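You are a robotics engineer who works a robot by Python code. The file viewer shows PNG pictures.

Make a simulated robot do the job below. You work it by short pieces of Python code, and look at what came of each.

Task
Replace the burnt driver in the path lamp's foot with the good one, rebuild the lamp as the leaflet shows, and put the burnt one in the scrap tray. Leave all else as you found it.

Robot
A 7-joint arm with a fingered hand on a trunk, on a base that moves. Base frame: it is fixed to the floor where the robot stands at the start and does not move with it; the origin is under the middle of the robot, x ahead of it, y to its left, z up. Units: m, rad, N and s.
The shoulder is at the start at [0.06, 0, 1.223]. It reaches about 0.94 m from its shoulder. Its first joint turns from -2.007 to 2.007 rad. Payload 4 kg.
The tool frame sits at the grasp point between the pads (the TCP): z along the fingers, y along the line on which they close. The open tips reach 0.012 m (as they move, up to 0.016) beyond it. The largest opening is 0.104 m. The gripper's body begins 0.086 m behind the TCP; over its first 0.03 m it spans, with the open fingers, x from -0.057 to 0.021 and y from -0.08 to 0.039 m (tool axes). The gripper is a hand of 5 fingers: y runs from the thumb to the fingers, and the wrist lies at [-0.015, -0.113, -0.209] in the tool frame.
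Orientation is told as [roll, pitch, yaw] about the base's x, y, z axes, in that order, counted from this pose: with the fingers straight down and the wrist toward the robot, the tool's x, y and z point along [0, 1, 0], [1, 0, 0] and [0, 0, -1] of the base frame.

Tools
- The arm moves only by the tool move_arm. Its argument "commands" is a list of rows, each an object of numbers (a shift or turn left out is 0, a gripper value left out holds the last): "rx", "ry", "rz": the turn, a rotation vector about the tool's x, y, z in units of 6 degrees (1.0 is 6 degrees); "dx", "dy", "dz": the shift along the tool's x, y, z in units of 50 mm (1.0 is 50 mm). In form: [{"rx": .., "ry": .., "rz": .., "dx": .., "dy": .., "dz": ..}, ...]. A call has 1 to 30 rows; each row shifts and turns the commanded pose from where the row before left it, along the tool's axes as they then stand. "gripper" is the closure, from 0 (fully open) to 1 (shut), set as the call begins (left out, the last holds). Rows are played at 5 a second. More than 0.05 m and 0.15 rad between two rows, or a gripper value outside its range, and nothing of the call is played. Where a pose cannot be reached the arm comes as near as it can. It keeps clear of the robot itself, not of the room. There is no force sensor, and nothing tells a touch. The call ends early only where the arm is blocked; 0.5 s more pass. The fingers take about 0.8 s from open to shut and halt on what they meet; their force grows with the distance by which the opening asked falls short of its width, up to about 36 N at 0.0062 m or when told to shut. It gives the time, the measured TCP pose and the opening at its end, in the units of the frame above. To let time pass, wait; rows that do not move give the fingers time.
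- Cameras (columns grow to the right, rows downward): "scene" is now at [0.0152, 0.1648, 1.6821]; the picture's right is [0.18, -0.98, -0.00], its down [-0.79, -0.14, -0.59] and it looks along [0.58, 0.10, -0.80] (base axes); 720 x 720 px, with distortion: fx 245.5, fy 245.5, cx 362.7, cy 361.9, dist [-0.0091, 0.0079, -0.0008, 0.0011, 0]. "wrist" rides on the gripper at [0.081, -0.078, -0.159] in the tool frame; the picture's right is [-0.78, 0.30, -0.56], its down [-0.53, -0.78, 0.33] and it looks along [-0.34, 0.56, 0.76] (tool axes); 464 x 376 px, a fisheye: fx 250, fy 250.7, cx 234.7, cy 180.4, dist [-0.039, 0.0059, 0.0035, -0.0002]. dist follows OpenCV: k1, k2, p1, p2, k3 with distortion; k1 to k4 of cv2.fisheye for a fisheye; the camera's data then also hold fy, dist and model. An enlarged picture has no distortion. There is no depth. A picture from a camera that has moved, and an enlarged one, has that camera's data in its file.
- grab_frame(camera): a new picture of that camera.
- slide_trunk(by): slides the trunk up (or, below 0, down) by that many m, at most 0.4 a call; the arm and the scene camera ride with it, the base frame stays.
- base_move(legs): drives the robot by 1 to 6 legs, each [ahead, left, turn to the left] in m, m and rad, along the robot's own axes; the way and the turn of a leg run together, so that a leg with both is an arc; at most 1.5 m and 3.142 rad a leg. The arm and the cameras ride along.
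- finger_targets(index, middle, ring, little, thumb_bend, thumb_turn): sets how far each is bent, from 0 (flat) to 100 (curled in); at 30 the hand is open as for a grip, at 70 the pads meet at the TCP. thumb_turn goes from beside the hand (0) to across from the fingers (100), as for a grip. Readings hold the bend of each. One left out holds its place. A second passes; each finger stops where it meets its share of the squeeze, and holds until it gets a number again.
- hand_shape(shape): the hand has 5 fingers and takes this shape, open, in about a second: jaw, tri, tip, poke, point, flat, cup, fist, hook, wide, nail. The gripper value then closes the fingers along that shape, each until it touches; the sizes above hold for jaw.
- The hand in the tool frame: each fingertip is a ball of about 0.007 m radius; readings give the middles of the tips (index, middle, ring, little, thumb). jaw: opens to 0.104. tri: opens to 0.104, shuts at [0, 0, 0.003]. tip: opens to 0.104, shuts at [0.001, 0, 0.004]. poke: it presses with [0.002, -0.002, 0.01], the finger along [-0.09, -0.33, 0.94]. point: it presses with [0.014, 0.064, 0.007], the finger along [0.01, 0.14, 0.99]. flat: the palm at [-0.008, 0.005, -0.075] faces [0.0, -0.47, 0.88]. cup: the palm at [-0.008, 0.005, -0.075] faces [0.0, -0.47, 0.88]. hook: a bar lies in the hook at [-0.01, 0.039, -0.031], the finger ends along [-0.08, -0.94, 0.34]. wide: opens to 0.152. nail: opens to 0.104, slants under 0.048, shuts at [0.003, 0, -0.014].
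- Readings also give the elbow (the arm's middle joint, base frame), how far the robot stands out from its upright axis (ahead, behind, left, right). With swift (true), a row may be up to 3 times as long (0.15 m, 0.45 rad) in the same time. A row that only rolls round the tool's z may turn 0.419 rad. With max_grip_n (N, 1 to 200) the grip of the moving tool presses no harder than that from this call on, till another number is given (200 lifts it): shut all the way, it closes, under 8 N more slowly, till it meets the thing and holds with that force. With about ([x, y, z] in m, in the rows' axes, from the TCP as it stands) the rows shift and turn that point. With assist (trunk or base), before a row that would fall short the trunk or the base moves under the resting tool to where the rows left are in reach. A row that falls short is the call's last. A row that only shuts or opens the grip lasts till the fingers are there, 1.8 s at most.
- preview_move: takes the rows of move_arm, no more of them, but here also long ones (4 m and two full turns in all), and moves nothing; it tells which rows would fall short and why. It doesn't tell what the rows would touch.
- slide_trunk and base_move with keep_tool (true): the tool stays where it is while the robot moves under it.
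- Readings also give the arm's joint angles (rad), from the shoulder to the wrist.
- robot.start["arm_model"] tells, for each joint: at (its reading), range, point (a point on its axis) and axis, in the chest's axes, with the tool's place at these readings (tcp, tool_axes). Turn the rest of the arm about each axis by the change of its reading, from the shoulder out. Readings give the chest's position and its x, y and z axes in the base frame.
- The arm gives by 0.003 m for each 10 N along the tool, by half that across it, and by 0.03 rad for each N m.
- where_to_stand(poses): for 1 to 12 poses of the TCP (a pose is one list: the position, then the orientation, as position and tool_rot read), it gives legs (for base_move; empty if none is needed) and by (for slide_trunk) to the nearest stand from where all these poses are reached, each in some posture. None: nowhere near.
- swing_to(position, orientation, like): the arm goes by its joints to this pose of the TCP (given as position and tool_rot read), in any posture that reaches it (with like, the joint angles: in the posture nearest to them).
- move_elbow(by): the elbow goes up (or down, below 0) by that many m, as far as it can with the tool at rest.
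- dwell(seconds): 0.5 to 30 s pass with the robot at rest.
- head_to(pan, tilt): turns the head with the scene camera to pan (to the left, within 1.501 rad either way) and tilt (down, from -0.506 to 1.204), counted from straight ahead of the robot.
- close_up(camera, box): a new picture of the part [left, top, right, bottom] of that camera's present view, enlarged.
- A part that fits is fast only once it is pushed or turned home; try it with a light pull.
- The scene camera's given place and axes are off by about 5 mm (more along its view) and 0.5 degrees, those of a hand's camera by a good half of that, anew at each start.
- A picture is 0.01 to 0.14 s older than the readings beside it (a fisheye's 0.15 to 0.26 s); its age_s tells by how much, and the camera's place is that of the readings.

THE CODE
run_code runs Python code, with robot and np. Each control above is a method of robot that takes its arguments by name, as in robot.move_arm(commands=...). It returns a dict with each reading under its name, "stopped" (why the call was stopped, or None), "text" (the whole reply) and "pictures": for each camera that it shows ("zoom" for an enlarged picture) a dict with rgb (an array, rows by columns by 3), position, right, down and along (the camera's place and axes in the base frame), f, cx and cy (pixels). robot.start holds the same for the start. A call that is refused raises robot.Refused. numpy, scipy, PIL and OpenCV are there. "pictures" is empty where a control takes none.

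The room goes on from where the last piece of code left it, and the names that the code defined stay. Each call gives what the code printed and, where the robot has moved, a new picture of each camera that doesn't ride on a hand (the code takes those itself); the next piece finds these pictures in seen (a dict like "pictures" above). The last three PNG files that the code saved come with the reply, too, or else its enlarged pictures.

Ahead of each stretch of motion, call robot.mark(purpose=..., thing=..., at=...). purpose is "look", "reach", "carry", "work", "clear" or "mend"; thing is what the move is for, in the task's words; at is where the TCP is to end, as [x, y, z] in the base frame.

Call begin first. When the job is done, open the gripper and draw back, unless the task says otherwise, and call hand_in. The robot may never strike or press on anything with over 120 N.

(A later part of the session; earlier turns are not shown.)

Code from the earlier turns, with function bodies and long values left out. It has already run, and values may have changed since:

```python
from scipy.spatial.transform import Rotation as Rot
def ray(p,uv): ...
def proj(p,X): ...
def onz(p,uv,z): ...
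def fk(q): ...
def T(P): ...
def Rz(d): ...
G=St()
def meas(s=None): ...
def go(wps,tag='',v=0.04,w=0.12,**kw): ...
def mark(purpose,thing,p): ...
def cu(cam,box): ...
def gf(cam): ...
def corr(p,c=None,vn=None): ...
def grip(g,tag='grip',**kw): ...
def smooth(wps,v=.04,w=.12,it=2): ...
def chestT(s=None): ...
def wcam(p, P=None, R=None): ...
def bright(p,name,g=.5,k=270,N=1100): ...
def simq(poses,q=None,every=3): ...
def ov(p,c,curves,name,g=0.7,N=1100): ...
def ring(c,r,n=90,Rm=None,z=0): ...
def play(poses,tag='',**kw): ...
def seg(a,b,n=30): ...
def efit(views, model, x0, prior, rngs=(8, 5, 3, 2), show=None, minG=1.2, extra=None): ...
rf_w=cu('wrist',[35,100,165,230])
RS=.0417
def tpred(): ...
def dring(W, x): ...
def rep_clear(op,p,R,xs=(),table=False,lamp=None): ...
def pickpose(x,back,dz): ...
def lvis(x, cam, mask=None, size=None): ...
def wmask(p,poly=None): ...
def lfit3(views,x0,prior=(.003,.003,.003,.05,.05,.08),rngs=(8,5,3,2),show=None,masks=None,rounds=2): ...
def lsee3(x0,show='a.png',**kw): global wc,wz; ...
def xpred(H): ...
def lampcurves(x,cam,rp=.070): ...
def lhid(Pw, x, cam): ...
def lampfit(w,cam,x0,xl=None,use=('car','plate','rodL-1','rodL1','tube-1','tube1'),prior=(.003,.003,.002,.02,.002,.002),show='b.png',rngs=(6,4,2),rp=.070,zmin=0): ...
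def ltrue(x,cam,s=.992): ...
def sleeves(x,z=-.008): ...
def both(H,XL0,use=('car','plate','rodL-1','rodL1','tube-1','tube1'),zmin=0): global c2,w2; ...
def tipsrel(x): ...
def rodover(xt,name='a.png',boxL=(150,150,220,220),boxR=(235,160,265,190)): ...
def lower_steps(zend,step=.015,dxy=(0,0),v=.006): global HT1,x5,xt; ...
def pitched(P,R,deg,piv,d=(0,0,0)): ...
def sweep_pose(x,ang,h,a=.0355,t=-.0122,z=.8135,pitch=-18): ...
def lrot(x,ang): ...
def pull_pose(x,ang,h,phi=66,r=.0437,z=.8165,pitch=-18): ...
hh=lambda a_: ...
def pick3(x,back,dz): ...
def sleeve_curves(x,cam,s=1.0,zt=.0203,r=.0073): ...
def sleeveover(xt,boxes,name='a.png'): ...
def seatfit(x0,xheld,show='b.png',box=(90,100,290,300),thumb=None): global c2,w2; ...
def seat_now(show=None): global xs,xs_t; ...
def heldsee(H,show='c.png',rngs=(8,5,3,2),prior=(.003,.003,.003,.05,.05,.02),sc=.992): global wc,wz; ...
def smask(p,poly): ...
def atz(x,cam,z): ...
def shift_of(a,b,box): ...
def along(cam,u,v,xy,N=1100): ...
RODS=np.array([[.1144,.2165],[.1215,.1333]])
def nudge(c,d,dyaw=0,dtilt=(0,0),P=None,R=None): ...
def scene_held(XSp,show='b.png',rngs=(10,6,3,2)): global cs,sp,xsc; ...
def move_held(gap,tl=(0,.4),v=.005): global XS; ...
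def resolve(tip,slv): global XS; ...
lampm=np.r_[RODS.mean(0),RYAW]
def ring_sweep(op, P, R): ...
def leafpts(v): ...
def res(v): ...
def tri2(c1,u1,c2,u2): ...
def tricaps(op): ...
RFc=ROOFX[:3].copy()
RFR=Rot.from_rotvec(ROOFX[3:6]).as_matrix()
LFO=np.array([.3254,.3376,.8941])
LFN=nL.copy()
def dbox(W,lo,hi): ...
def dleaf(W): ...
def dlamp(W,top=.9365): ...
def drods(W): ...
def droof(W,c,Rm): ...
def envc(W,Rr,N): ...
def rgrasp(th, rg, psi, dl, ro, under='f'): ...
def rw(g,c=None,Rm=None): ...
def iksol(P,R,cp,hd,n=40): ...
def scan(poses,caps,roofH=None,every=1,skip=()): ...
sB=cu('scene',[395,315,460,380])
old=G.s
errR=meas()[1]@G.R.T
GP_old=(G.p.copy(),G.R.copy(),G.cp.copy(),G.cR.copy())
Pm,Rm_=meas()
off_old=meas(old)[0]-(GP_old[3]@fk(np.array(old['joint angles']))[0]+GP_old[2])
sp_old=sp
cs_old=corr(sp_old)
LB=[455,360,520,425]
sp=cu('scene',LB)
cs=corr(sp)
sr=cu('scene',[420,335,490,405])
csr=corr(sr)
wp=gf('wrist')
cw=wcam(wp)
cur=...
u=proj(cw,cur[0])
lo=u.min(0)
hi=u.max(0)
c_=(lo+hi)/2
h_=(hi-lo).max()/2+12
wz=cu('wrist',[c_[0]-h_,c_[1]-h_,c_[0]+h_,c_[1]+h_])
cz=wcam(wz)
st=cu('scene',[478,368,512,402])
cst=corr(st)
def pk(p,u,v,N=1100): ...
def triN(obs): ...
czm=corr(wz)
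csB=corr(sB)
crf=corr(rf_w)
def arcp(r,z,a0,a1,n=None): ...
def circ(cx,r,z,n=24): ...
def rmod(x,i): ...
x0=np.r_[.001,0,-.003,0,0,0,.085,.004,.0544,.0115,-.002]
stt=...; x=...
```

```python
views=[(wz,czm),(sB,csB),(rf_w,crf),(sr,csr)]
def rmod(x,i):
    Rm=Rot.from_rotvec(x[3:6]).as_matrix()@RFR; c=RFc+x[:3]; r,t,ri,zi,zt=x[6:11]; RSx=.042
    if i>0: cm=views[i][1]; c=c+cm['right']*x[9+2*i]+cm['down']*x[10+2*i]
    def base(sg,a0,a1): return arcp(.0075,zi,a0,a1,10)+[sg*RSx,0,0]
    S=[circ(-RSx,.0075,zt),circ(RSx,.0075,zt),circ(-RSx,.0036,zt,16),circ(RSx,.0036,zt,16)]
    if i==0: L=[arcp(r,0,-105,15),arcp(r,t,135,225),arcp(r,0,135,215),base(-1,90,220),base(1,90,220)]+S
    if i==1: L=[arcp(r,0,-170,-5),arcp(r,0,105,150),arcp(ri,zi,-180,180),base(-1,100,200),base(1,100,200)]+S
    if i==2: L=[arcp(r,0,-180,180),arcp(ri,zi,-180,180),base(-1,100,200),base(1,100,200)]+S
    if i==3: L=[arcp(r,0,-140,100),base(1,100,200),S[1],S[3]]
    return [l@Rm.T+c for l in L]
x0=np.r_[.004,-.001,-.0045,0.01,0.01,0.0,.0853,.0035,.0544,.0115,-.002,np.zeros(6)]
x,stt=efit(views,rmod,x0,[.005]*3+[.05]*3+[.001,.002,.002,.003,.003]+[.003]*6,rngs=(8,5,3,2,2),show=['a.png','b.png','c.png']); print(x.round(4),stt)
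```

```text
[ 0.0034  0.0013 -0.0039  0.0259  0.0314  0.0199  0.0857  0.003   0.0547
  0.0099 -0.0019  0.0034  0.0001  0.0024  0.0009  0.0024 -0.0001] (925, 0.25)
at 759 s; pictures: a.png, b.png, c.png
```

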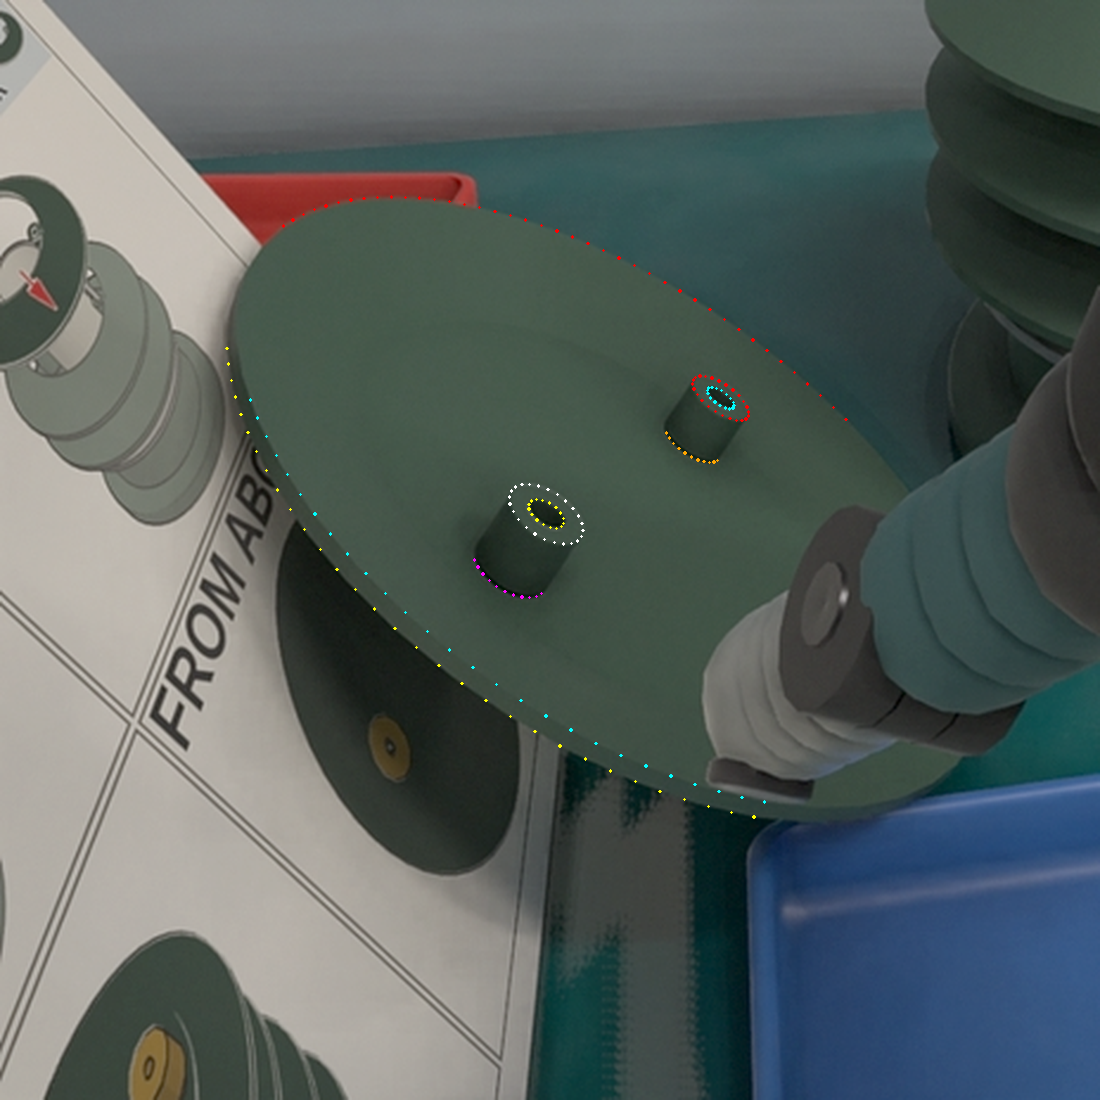

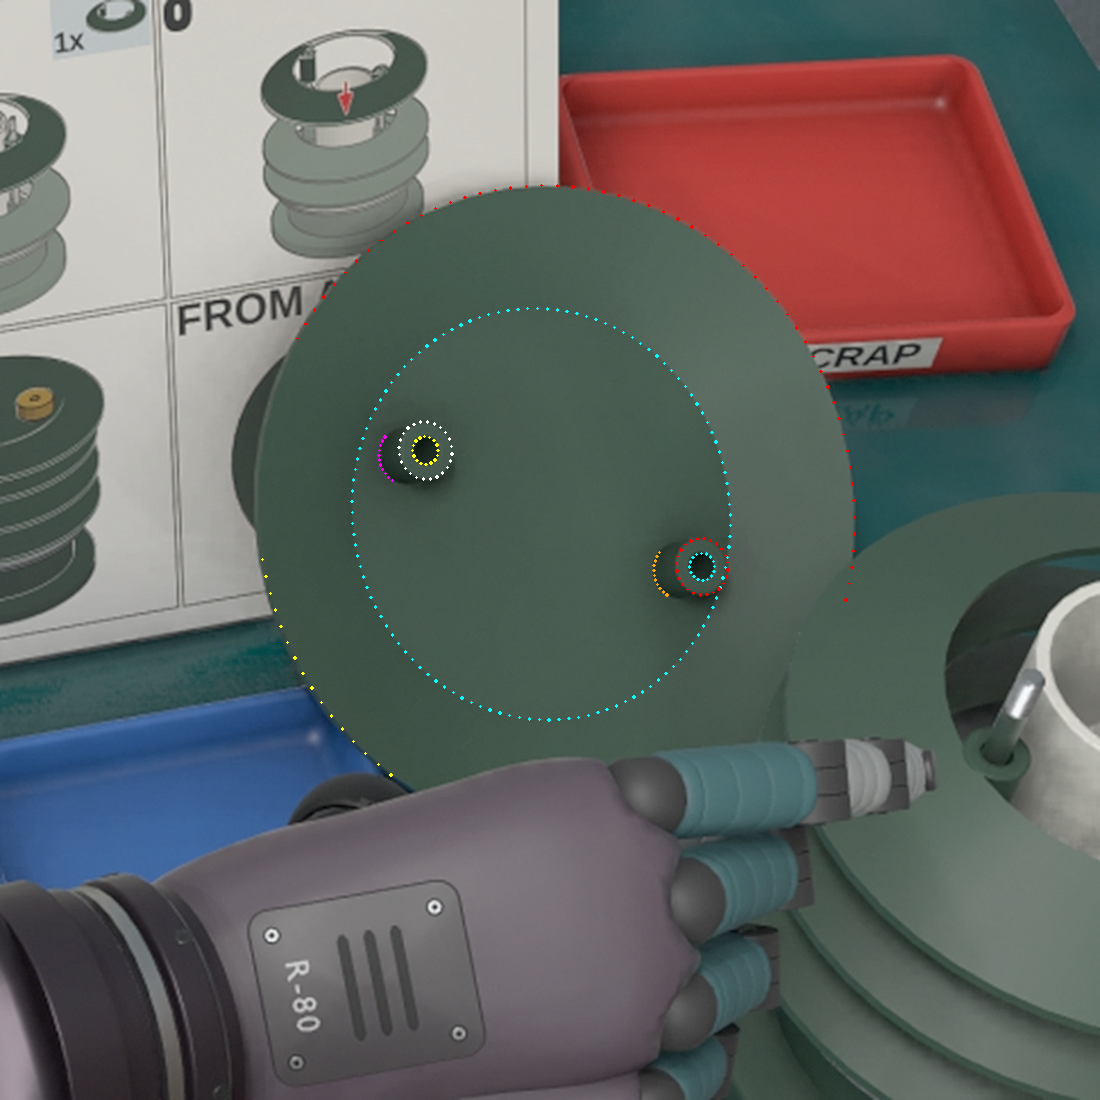

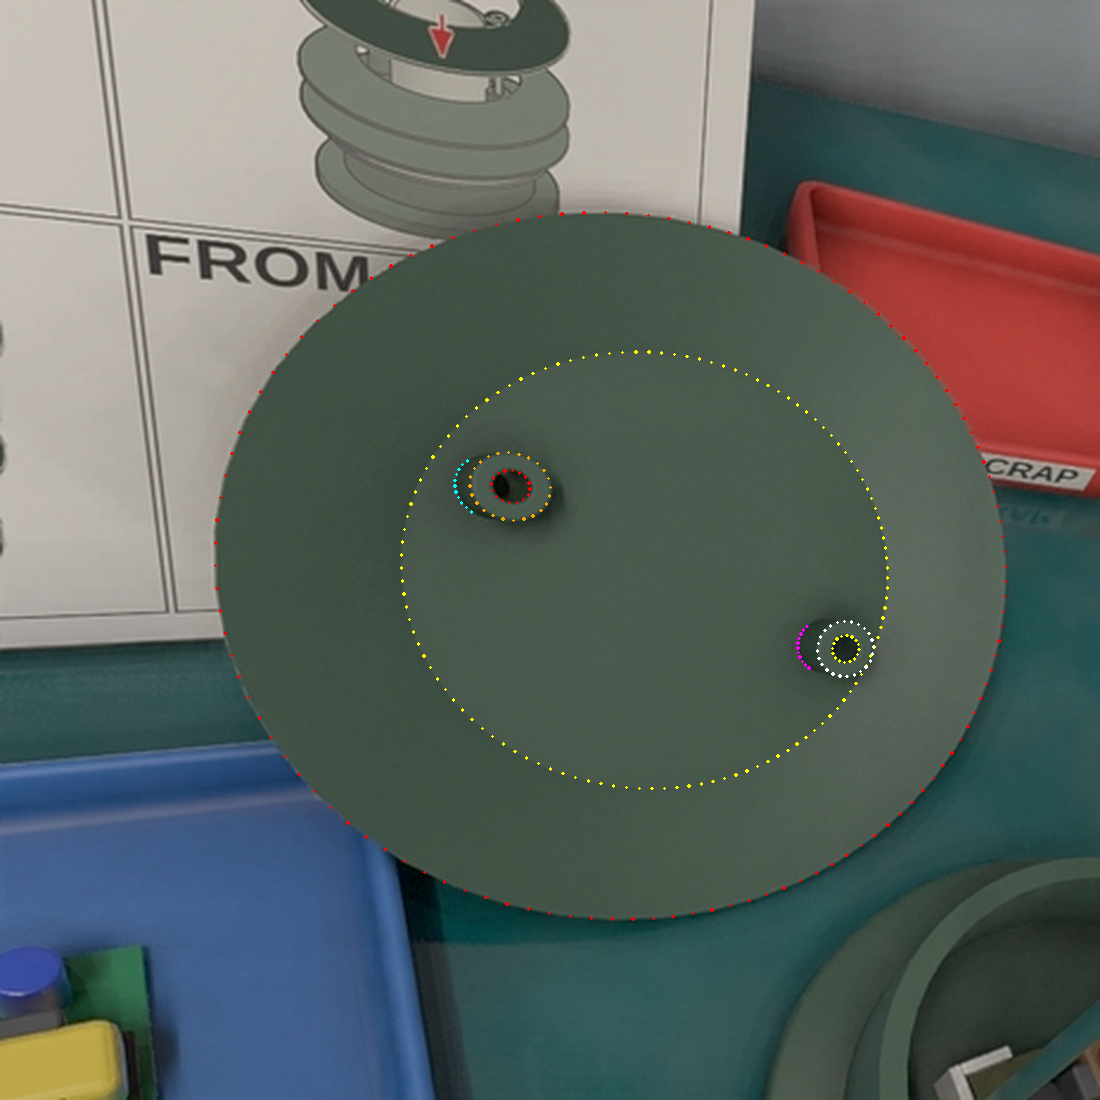

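```python
RFR=Rot.from_rotvec(x[3:6]).as_matrix()@RFR; RFc=RFc+x[:3]+[-.0005,-.002,0]; print(RFc,RFR[:,2])
A=triN([(czm,pk(wz,133,725),1),(csB,pk(sB,168,300),1),(crf,pk(rf_w,122,220),1),(csr,pk(sr,94,287),1)]); Bq=triN([(czm,pk(wz,55,308),1),(csB,pk(sB,346,116),1),(crf,pk(rf_w,441,58),1),(csr,pk(sr,275,106),1)]); Cq=triN([(czm,pk(wz,500,1068),1),(csB,pk(sB,181,604),1),(crf,pk(rf_w,171,610),1)])
for a in (A,Bq,Cq): print(a,((a[0]-LFO)@LFN*1e3).round(1))
def droof(W,c,Rm):
    L=(W-c)@Rm; Q=np.c_[np.hypot(L[:,0],L[:,1]),L[:,2]]; poly=np.array([[0,.010],[.0547,.010],[.0855,0],[.0855,.003],[.0547,.013],[0,.013]]); d=np.full(len(W),9.)
    for a,b in zip(poly[:-1],poly[1:]):
        t=np.clip((Q-a)@(b-a)/((b-a)@(b-a)),0,1); d=np.minimum(d,np.linalg.norm(Q-a-t[:,None]*(b-a),axis=1))
    for sg in(-1,1): d=np.minimum(d,np.hypot(np.maximum(np.hypot(L[:,0]-sg*.042,L[:,1])-.0075,0),np.maximum(np.abs(L[:,2]-.004)-.006,0)))
    return d
def rgrasp(th,rg,psi,dl,ro,under='f'):
    r=np.array([np.cos(np.radians(th)),np.sin(np.radians(th)),0]); z=np.array([0,0,1.]); a=np.radians(18)
    zt=-r*np.cos(a)+z*np.sin(a); yt=(-z*np.cos(a)-r*np.sin(a))*(1 if under=='f' else -1); R=np.c_[np.cross(yt,zt),yt,zt]
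    R=R@Rot.from_euler('YXZ',[psi,dl,ro],degrees=True).as_matrix()
    Pm=r*rg+z*(.0015+(.0855-rg)*.325); return Pm-R@[0,0,.0035],R
RFPTS=np.vstack([ring([0,0,0],.0855,72),ring([0,0,.003],.0855,72),ring([0,0,.008],.07,60),ring([0,0,.013],.0547,48),ring([0,0,.013],.03,24),[[RS,0,-.002],[-RS,0,-.002]]])
W=RFPTS@RFR.T+RFc; print(envc(W,np.zeros(len(W)),np.array(['roof']*len(W))))
Pc,Rr,N=tricaps(.024)
for th in (155,148,141):
  for dl in (15,20,25):
    for psi in (-10,0,10):
        P,R=rw(rgrasp(th,.064,psi,dl,0)); P=P+R[:,1]*.003; W=Pc@R.T+P; e=envc(W,Rr,N); d=droof(W,RFc,RFR)-Rr; g=np.array([n[0]=='t' for n in N])
        print(th,dl,psi,P.round(3),'wr',(P+R@[-.015,-.113,-.209]).round(2),{k:(v[0],str(v[1])) for k,v in e.items() if v[0]<30},'roof thumb %.1f %s fingers %.1f'%(d[g].min()*1e3,N[g][d[g].argmin()],d[~g].min()*1e3),'cam',round((dleaf(W)-Rr)[N=='cam'].min()*1e3))
```

```text
[0.2665 0.2445 0.8544] [ 0.5816  0.1034 -0.8069]
(array([0.3314, 0.3364, 0.8872]), [1.2, 1.5, 1.4, 0.8]) -8.7
(array([0.3531, 0.2856, 0.9236]), [0.9, 1.1, 1.2, 0.8]) -8.7
(array([0.2878, 0.3364, 0.8119]), [1.4, 2.1, 0.7]) -8.9
{'table': (-1.5, np.str_('roof')), 'leaf': (-2.9, np.str_('roof')), 'spares': (4.0, np.str_('roof')), 'scrap': (48.9, np.str_('roof')), 'lamp': (14.1, np.str_('roof')), 'rods': (83.2, np.str_('roof')), 'wall': (184.5, np.str_('roof'))}
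155 15 -10 [0.27 0.31 0.86] wr [0.28 0.54 0.92] {'leaf': (-20.4, 'cam')} roof thumb 6.4 ttip fingers 3.9 cam -20
155 15 0 [0.27 0.31 0.86] wr [0.25 0.54 0.9 ] {'leaf': (-1.2, 'cam')} roof thumb 6.4 ttip fingers 4.5 cam -1
155 15 10 [0.269 0.31  0.86 ] wr [0.22 0.54 0.87] {'table': (23.4, 'wrist'), 'leaf': (8.3, 'ttip'), 'spares': (25.2, 'wrist')} roof thumb 6.4 ttip fingers 5.6 cam 17
155 20 -10 [0.27  0.309 0.86 ] wr [0.27 0.53 0.94] {'leaf': (-5.5, 'cam')} roof thumb 5.9 ttip fingers 2.5 cam -5
155 20 0 [0.27  0.309 0.86 ] wr [0.24 0.54 0.92] {'leaf': (8.8, 'ttip')} roof thumb 5.9 ttip fingers 2.8 cam 14
155 20 10 [0.269 0.309 0.86 ] wr [0.21 0.54 0.89] {'leaf': (9.2, 'ttip')} roof thumb 5.9 ttip fingers 3.7 cam 32
155 25 -10 [0.27  0.309 0.86 ] wr [0.26 0.53 0.95] {'leaf': (9.2, 'cam')} roof thumb 5.4 ttip fingers 1.1 cam 9
155 25 0 [0.27  0.309 0.86 ] wr [0.23 0.53 0.93] {'leaf': (9.8, 'ttip')} roof thumb 5.4 ttip fingers 1.1 cam 29
155 25 10 [0.269 0.309 0.86 ] wr [0.19 0.53 0.9 ] {'leaf': (10.2, 'ttip')} roof thumb 5.4 ttip fingers 1.8 cam 47
148 15 -10 [0.264 0.31  0.856] wr [0.25 0.54 0.9 ] {'leaf': (-7.3, 'cam'), 'spares': (27.6, 'ttip')} roof thumb 6.4 ttip fingers 7.9 cam -7
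148 15 0 [0.263 0.31  0.855] wr [0.22 0.54 0.88] {'table': (25.7, 'wrist'), 'leaf': (11.7, 'ttip'), 'spares': (24.6, 't2')} roof thumb 6.4 ttip fingers 8.3 cam 12
148 15 10 [0.263 0.31  0.855] wr [0.19 0.54 0.85] {'table': (1.7, 'wrist'), 'leaf': (12.0, 'ttip'), 'spares': (10.2, 'wrist')} roof thumb 6.4 ttip fingers 9.2 cam 31
148 20 -10 [0.264 0.309 0.856] wr [0.24 0.54 0.92] {'leaf': (7.5, 'cam'), 'spares': (27.9, 'ttip')} roof thumb 5.9 ttip fingers 6.7 cam 7
148 20 0 [0.263 0.309 0.855] wr [0.21 0.54 0.89] {'leaf': (12.6, 'ttip'), 'spares': (25.2, 't2')} roof thumb 5.9 ttip fingers 6.8 cam 27
148 20 10 [0.263 0.309 0.855] wr [0.18 0.53 0.87] {'table': (17.8, 'wrist'), 'leaf': (12.9, 'ttip'), 'spares': (15.4, 'wrist')} roof thumb 5.9 ttip fingers 7.4 cam 46
148 25 -10 [0.263 0.309 0.856] wr [0.23 0.53 0.93] {'leaf': (13.0, 'ttip'), 'spares': (28.2, 'ttip')} roof thumb 5.4 ttip fingers 5.5 cam 22
148 25 0 [0.263 0.309 0.855] wr [0.2  0.53 0.91] {'leaf': (13.5, 'ttip'), 'spares': (26.1, 't2')} roof thumb 5.4 ttip fingers 5.3 cam 42
148 25 10 [0.263 0.309 0.855] wr [0.16 0.52 0.88] {'table': (29.5, 'wrist'), 'leaf': (14.0, 'ttip'), 'spares': (21.4, 't2')} roof thumb 5.4 ttip fingers 5.6 cam 61
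141 15 -10 [0.257 0.309 0.851] wr [0.22 0.54 0.88] {'table': (26.3, 'wrist'), 'leaf': (6.2, 'cam'), 'spares': (17.6, 't2')} roof thumb 6.4 ttip fingers 12.2 cam 6
141 15 0 [0.257 0.309 0.851] wr [0.19 0.54 0.86] {'table': (5.5, 'wrist'), 'leaf': (15.2, 'ttip'), 'spares': (12.3, 'wrist')} roof thumb 6.4 ttip fingers 12.4 cam 26
141 15 10 [0.256 0.309 0.85 ] wr [0.16 0.53 0.83] {'table': (-19.8, 'wrist'), 'leaf': (15.5, 'ttip'), 'spares': (-6.0, 'wrist')} roof thumb 6.4 ttip fingers 11.5 cam 45
141 20 -10 [0.257 0.309 0.851] wr [0.21 0.54 0.9 ] {'table': (27.2, 'ttip'), 'leaf': (15.7, 'ttip'), 'spares': (18.6, 't2')} roof thumb 5.9 ttip fingers 11.1 cam 21
141 20 0 [0.257 0.309 0.851] wr [0.18 0.53 0.87] {'table': (20.7, 'wrist'), 'leaf': (16.1, 'ttip'), 'spares': (14.2, 't2')} roof thumb 5.9 ttip fingers 11.3 cam 41
141 20 10 [0.257 0.309 0.85 ] wr [0.15 0.52 0.85] {'table': (-3.5, 'wrist'), 'leaf': (16.5, 'ttip'), 'spares': (-2.0, 'wrist')} roof thumb 5.9 ttip fingers 11.1 cam 60
141 25 -10 [0.257 0.308 0.851] wr [0.2  0.53 0.91] {'table': (28.0, 'ttip'), 'leaf': (16.6, 'ttip'), 'spares': (19.2, 'ttip')} roof thumb 5.4 ttip fingers 9.8 cam 35
141 25 0 [0.257 0.308 0.851] wr [0.17 0.53 0.89] {'table': (27.3, 'ttip'), 'leaf': (17.2, 'ttip'), 'spares': (15.3, 't2')} roof thumb 5.4 ttip fingers 10.0 cam 55
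141 25 10 [0.257 0.308 0.851] wr [0.14 0.51 0.86] {'table': (12.7, 'wrist'), 'leaf': (17.6, 'ttip'), 'spares': (4.0, 'wrist')} roof thumb 5.4 ttip fingers 9.8 cam 74
at 759 s; pictures: none, as the robot has not moved
```

```python
LFO=LFO-LFN*.004
RODS=np.array([[.1148,.2177],[.1217,.1343]]); lampm=np.r_[RODS.mean(0),np.degrees(np.arctan2(*(RODS[1]-RODS[0])[::-1]))]; RYAW=lampm[2]; print(lampm)
TH=148
Pk,Rk=rw(rgrasp(TH,.064,0,19,0)); Pk=Pk+Rk[:,1]*.003-[0,0,.001]
out=-rw(rgrasp(TH,.064,0,0,0))[1][:,2]
Ppre=Pk+out*.045; print(Pk,Ppre,out)
ps=smooth([(Ppre+[-.012,.012,.04],Rk,.03),(Ppre,Rk,.02)],w=.1)
print(len(ps)); scan(ps[:3],tricaps(.1)); scan(ps,tricaps(.025)); simq(ps)
scan([(Ppre-out*t,Rk) for t in np.linspace(0,.045,10)],tricaps(.025))
mark('reach','roof',Pk)
s=play(ps,'pre',gripper=.76)
wp=gf('wrist'); cw=wcam(wp)
def rcurves(c,Rm): return [ring(c,.0855,120,Rm),ring(c,.0855,120,Rm,z=.003),ring(c+Rm@[.042,0,-.002],.0075,30,Rm),ring(c+Rm@[-.042,0,-.002],.0075,30,Rm),ring(c,.0547,60,Rm,z=.013)]
wz=cu('wrist',[130,90,330,290]); cz=wcam(wz); ov(wz,cz,rcurves(RFc,RFR),'a.png',g=.6)
sr=cu('scene',[410,335,480,405]); csr=corr(sr); ov(sr,csr,rcurves(RFc,RFR),'b.png')
```

```text
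[  0.1182   0.176  -85.2705]
[0.2632 0.3095 0.8544] [0.2514 0.3506 0.8684] [-0.2619  0.9135  0.3112]
6
{'leaf': (46.6, 'ttip', 2), 'spares': (57.8, 'ttip', 2)}
{'table': (44.5, 'ttip', 5), 'leaf': (32.5, 'ttip', 5), 'spares': (31.0, 'ttip', 5), 'roof': (16.6, 'itip', 5)}
0 [0.22  0.371 0.966] [-0.89  1.33 -0.51  1.65  2.   -1.09  0.29] 0.0 elb [0.04 0.72 1.31] wr [0.16 0.6  1.  ]
3 [0.243 0.359 0.897] [-0.81  1.53 -0.47  1.41  2.03 -1.14  0.25] 0.0 elb [0.06 0.7  1.24] wr [0.19 0.59 0.93]
5 [0.251 0.351 0.868] [-0.77  1.61 -0.47  1.3   2.04 -1.16  0.24] 0.0 elb [0.07 0.69 1.21] wr [0.2  0.58 0.9 ]
{'table': (30.5, 'ttip', 9), 'leaf': (15.5, 'ttip', 9), 'spares': (24.2, 't2', 9), 'roof': (7.0, 'itip', 9)}
pre t 760.9 stop None pos [0.2518 0.352  0.87  ] err mm [0.4 1.3 1.6] rot [ 0.28  0.12 -0.05] open 0.0245 q [-0.77  1.58 -0.46  1.33  2.03 -1.15  0.24] elb [0.07 0.69 1.21]
at 761 s; pictures: scene, a.png, b.png
```

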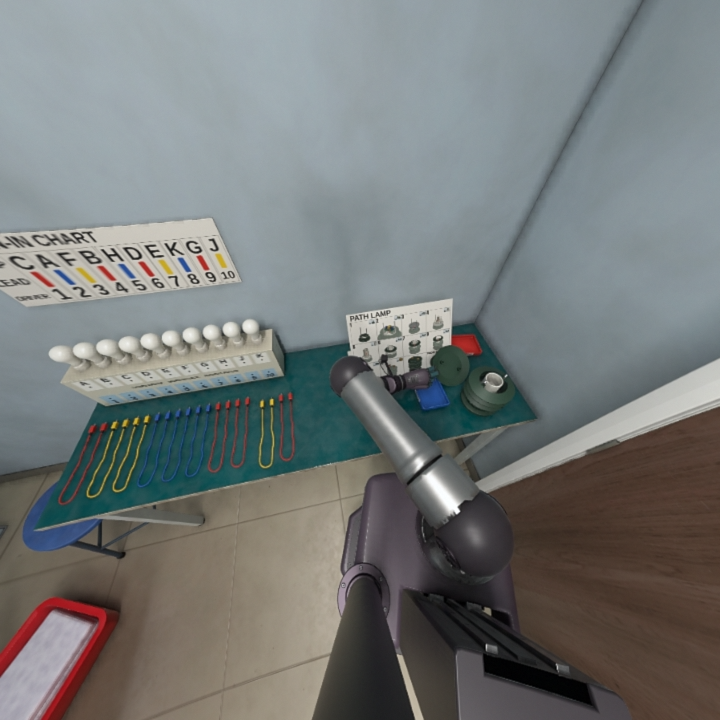

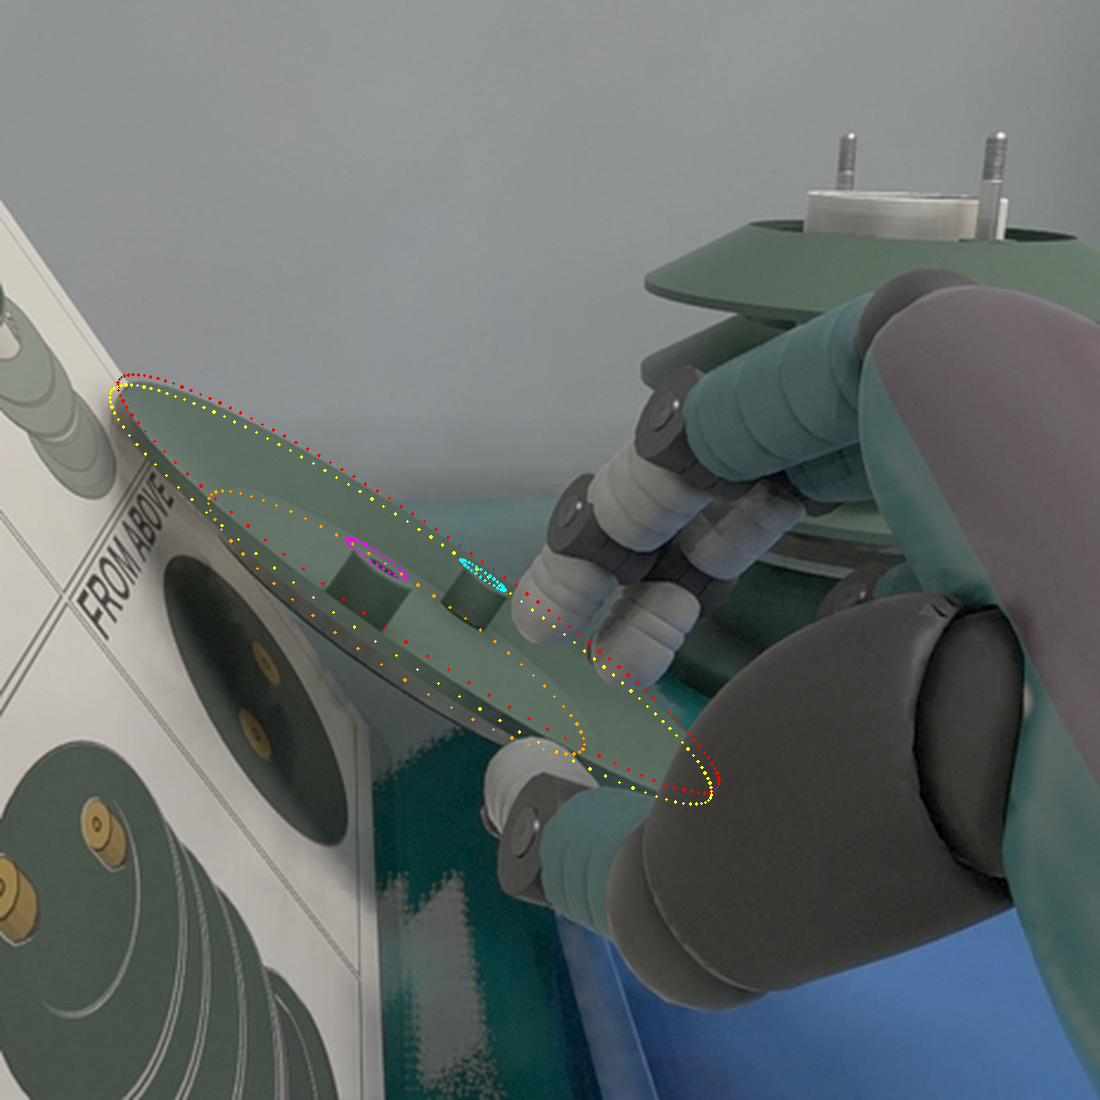

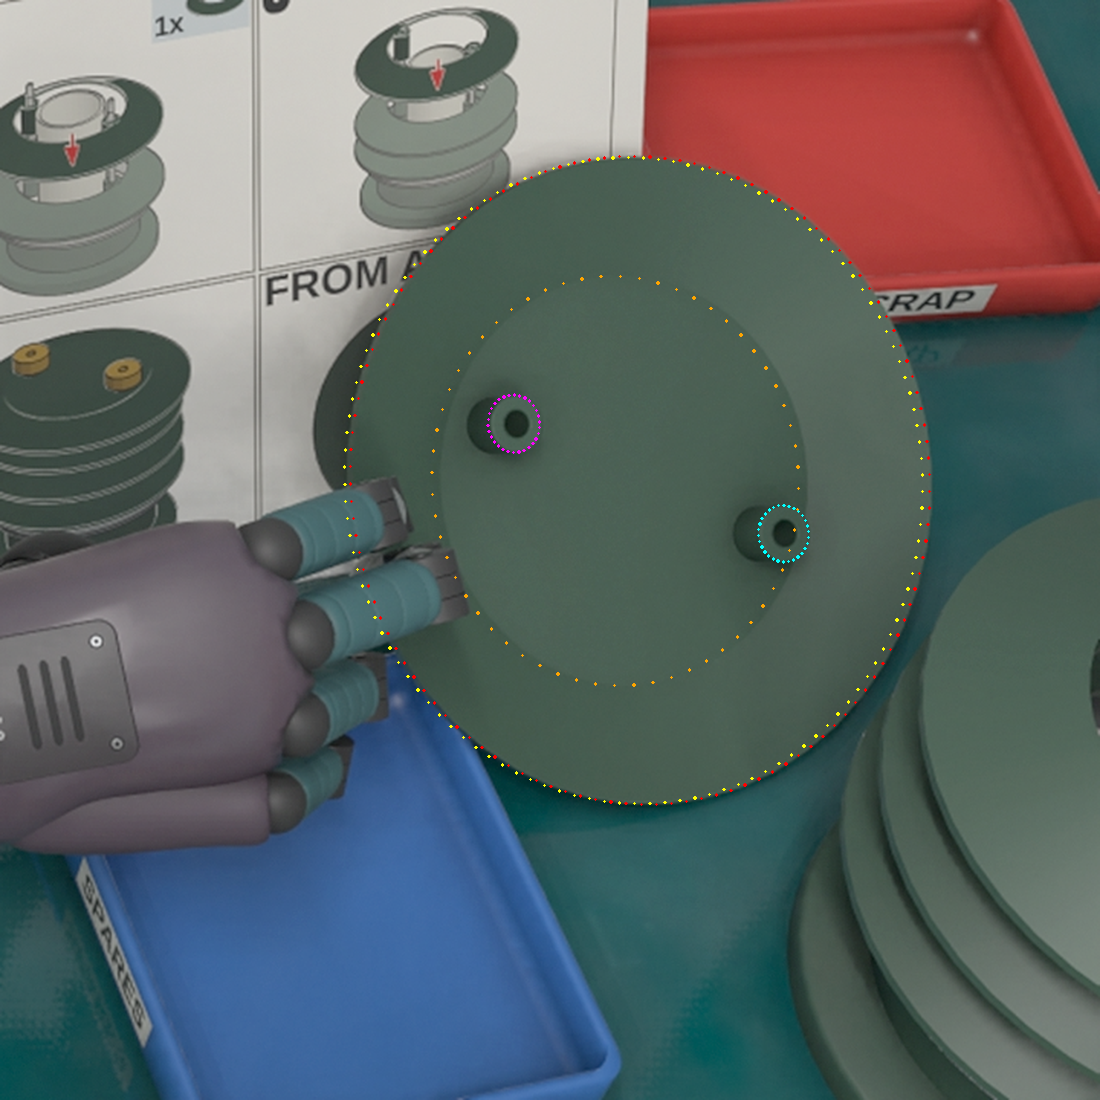

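```python
czm=corr(wz)
print(triN([(czm,pk(wz,999,134),1),(cst,pk(st,318,462),1)]),triN([(czm,pk(wz,849,134),1),(cst,pk(st,822,316),1)]))
Pk=Pk+[.0003,-.002,-.0008]
s=go([(Pk,Rk)],'in',v=.012)
wz=cu('wrist',[130,90,330,290]); cz=wcam(wz); ov(wz,cz,rcurves(RFc,RFR),'a.png',g=.6)
Pm,Rm_=meas()
for nm,t in zip('imrlt',G.s['fingertips']):
    L=(Pm+Rm_@t-RFc)@RFR; print(nm,'r %.4f th %.0f z %.4f'%(np.hypot(L[0],L[1]),np.degrees(np.arctan2(L[1],L[0])),L[2]),'gap',(droof((Pm+Rm_@t)[None],RFc,RFR)-.007).round(4))
```

```text
(array([0.1144, 0.218 , 0.9644]), [0.5, 0.5]) (array([0.1217, 0.1344, 0.9646]), [0.0, 0.0])
in t 762.4 stop None pos [0.263  0.31   0.8558] err mm [-0.6  2.4  2.2] rot [ 0.28  0.12 -0.05] open 0.0234 q [-0.68  1.64 -0.49  1.25  1.99 -1.12  0.23] elb [0.08 0.66 1.19]
i r 0.0506 th 158 z -0.0106 gap [0.0077]
m r 0.0514 th 138 z -0.0090 gap [0.012]
r r 0.1164 th 136 z -0.0244 gap [0.0324]
l r 0.1254 th 131 z -0.0281 gap [0.0418]
t r 0.0757 th 148 z 0.0216 gap [0.0077]
at 762 s; pictures: scene, a.png
```

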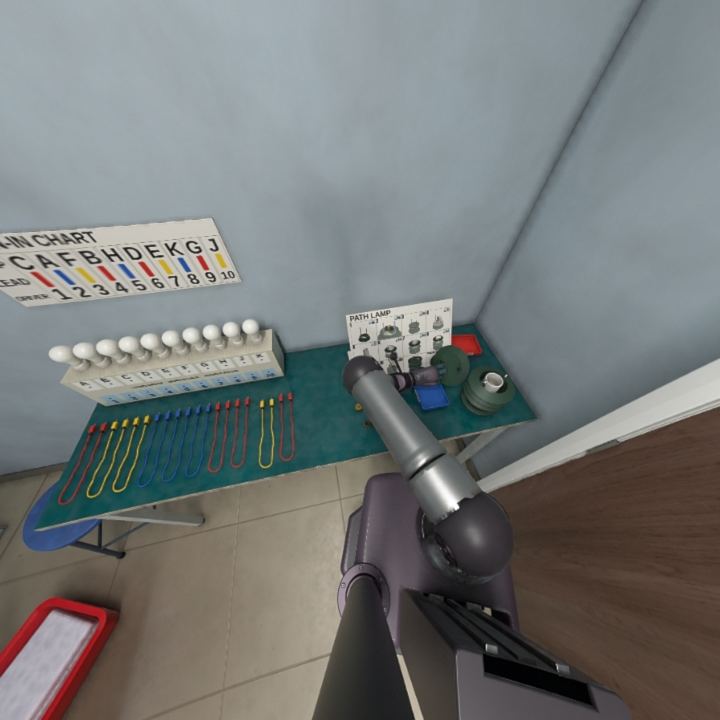

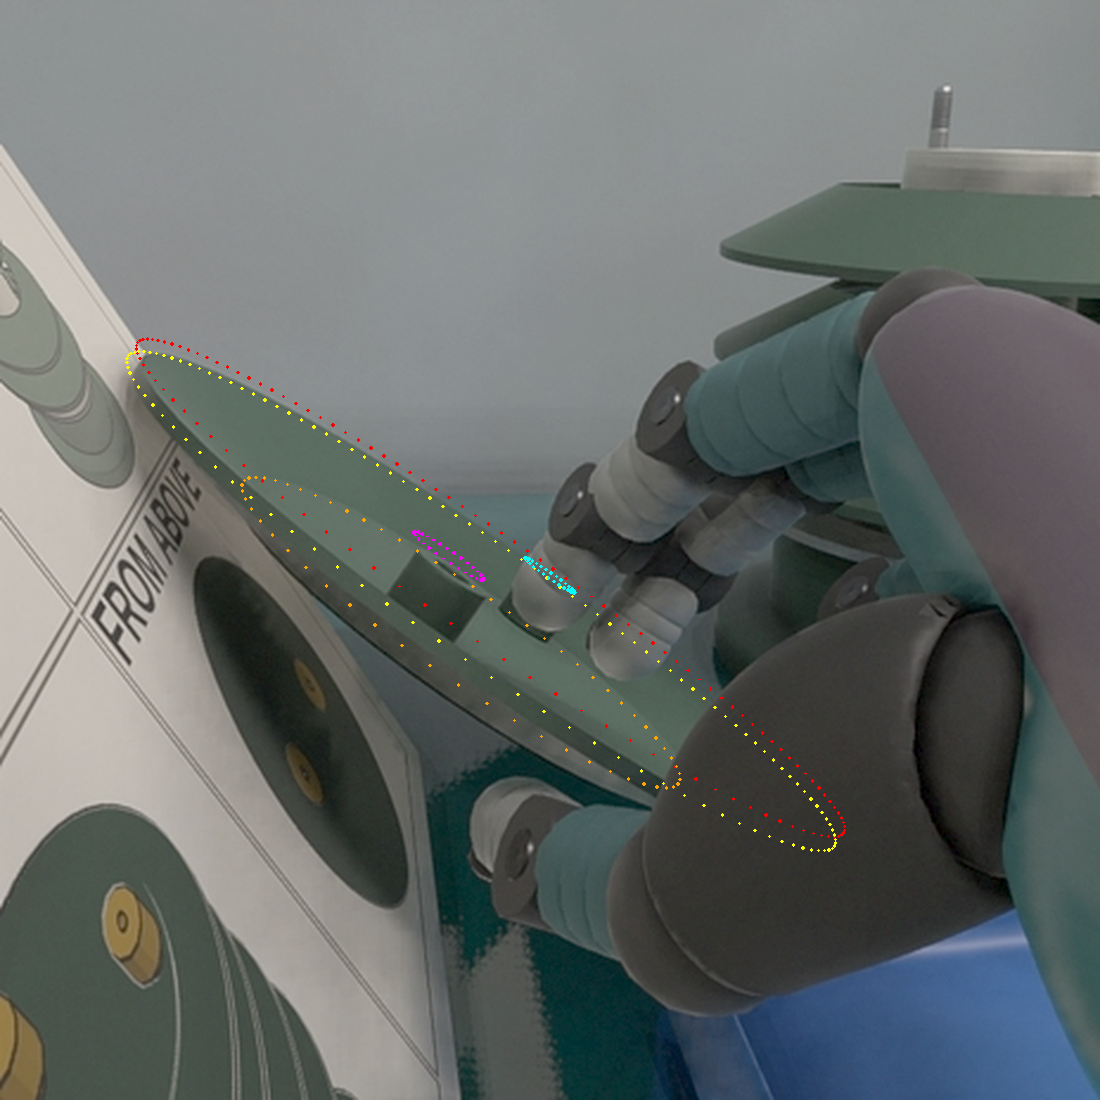

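```python
s=grip(1.0,max_grip_n=16)
wz=cu('wrist',[130,90,330,290]); cz=corr(wz); ov(wz,cz,rcurves(RFc,RFR),'a.png',g=.6)
sr=cu('scene',[415,335,485,405]); csr=corr(sr); ov(sr,csr,rcurves(RFc,RFR),'b.png')
```

```text
grip t 764.1 stop None pos [0.2628 0.3098 0.856 ] err mm [-0.7  2.3  2.4] rot [ 0.23  0.04 -0.16] open 0.0004 q [-0.68  1.64 -0.49  1.25  1.99 -1.12  0.23] elb [0.08 0.66 1.19]
   tips [[0.0079, 0.0044, 0.0029], [-0.0075, 0.004, 0.0038], [-0.0258, -0.0073, -0.0601], [-0.036, -0.0067, -0.0657], [-0.0001, -0.0087, 0.0038]] [71.0, 71.0, 98.0, 99.0, 69.0, 100.0]
at 764 s; pictures: scene, a.png, b.png
```

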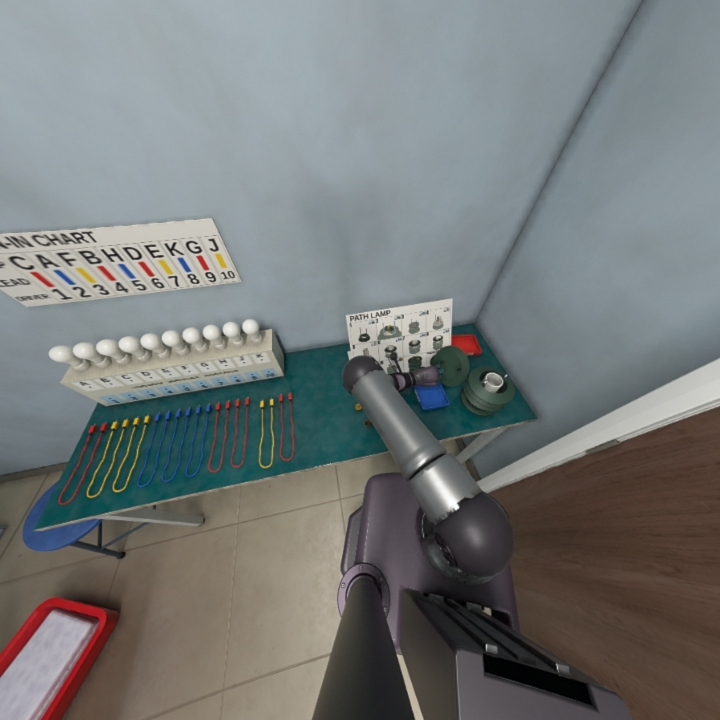

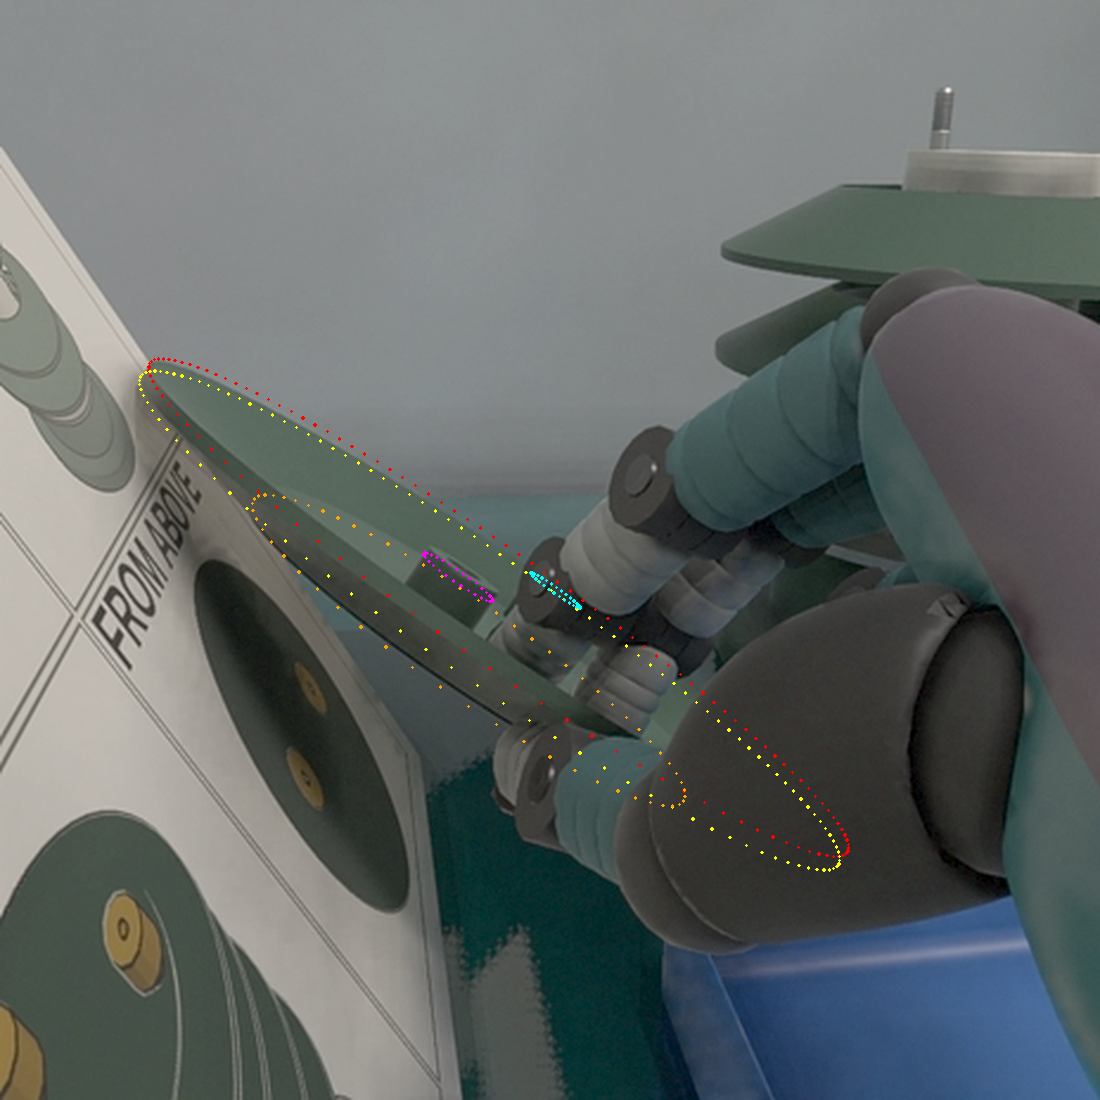

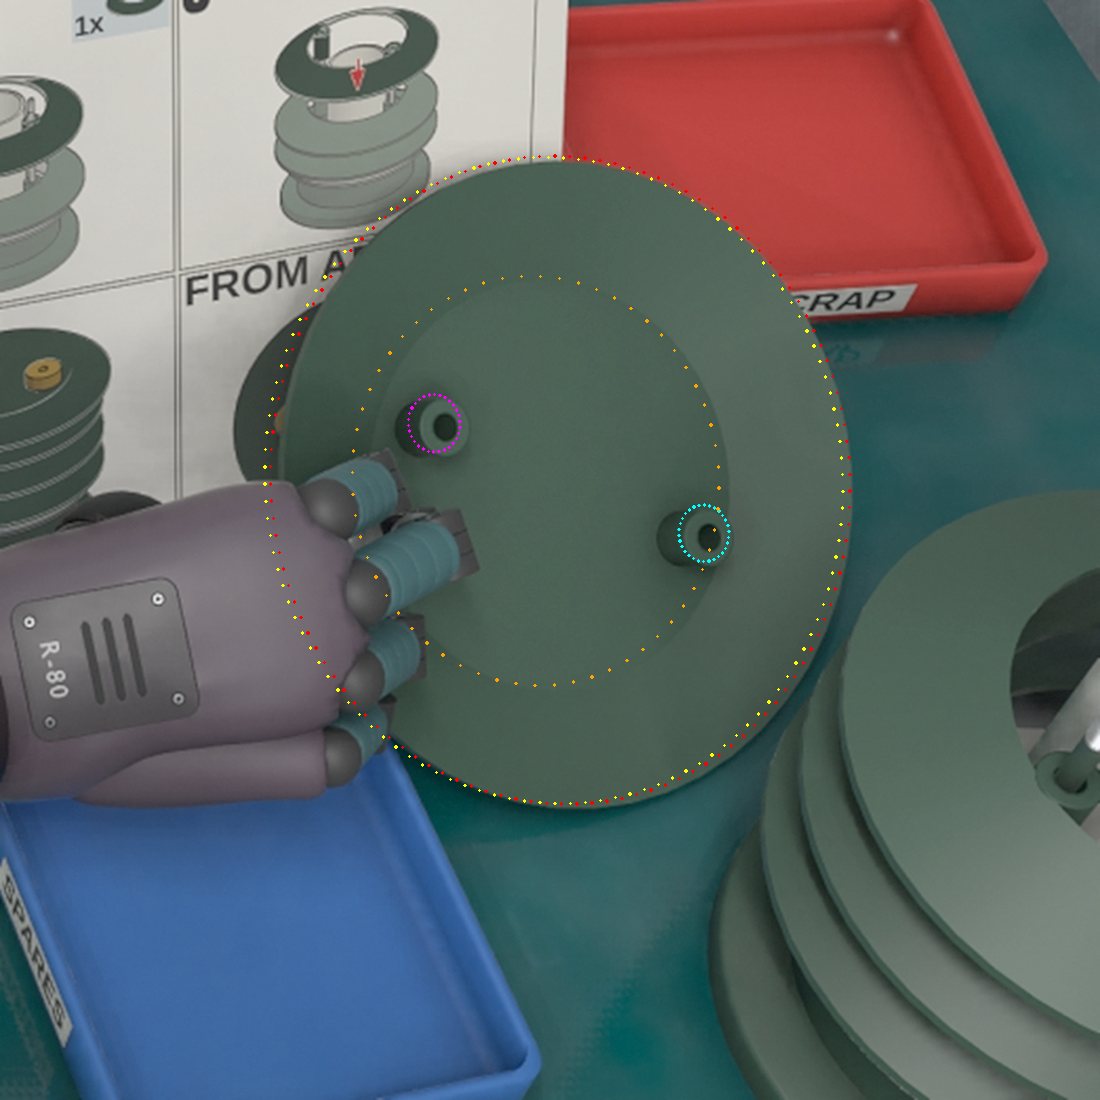

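```python
mark('carry','roof',[.149,.236,.97])
s=go([(G.p+[-.006,.012,.035],G.R)],'lift',v=.008,max_grip_n=36); print(s['fingertips'],s['bend'])
wz=cu('wrist',[130,90,330,290]); cz=corr(wz); bright(wz,'a.png',.6,270)
sr=cu('scene',[415,330,485,400]); csr=corr(sr); bright(sr,'b.png',.7,255)
```

```text
lift t 765.8 stop None pos [0.2598 0.3199 0.8905] err mm [2.3 0.4 1.9] rot [ 0.4   0.21 -0.16] open 0.0 q [-0.72  1.54 -0.48  1.36  1.97 -1.11  0.24] elb [0.07 0.67 1.23]
[[0.0076, 0.0047, 0.0044], [-0.0082, 0.004, 0.0025], [-0.0247, -0.0052, -0.0651], [-0.0369, -0.0059, -0.0703], [0.0011, -0.0066, 0.002]] [70.0, 71.0, 100.0, 100.0, 69.0, 100.0]
at 766 s; pictures: scene, a.png, b.png
```

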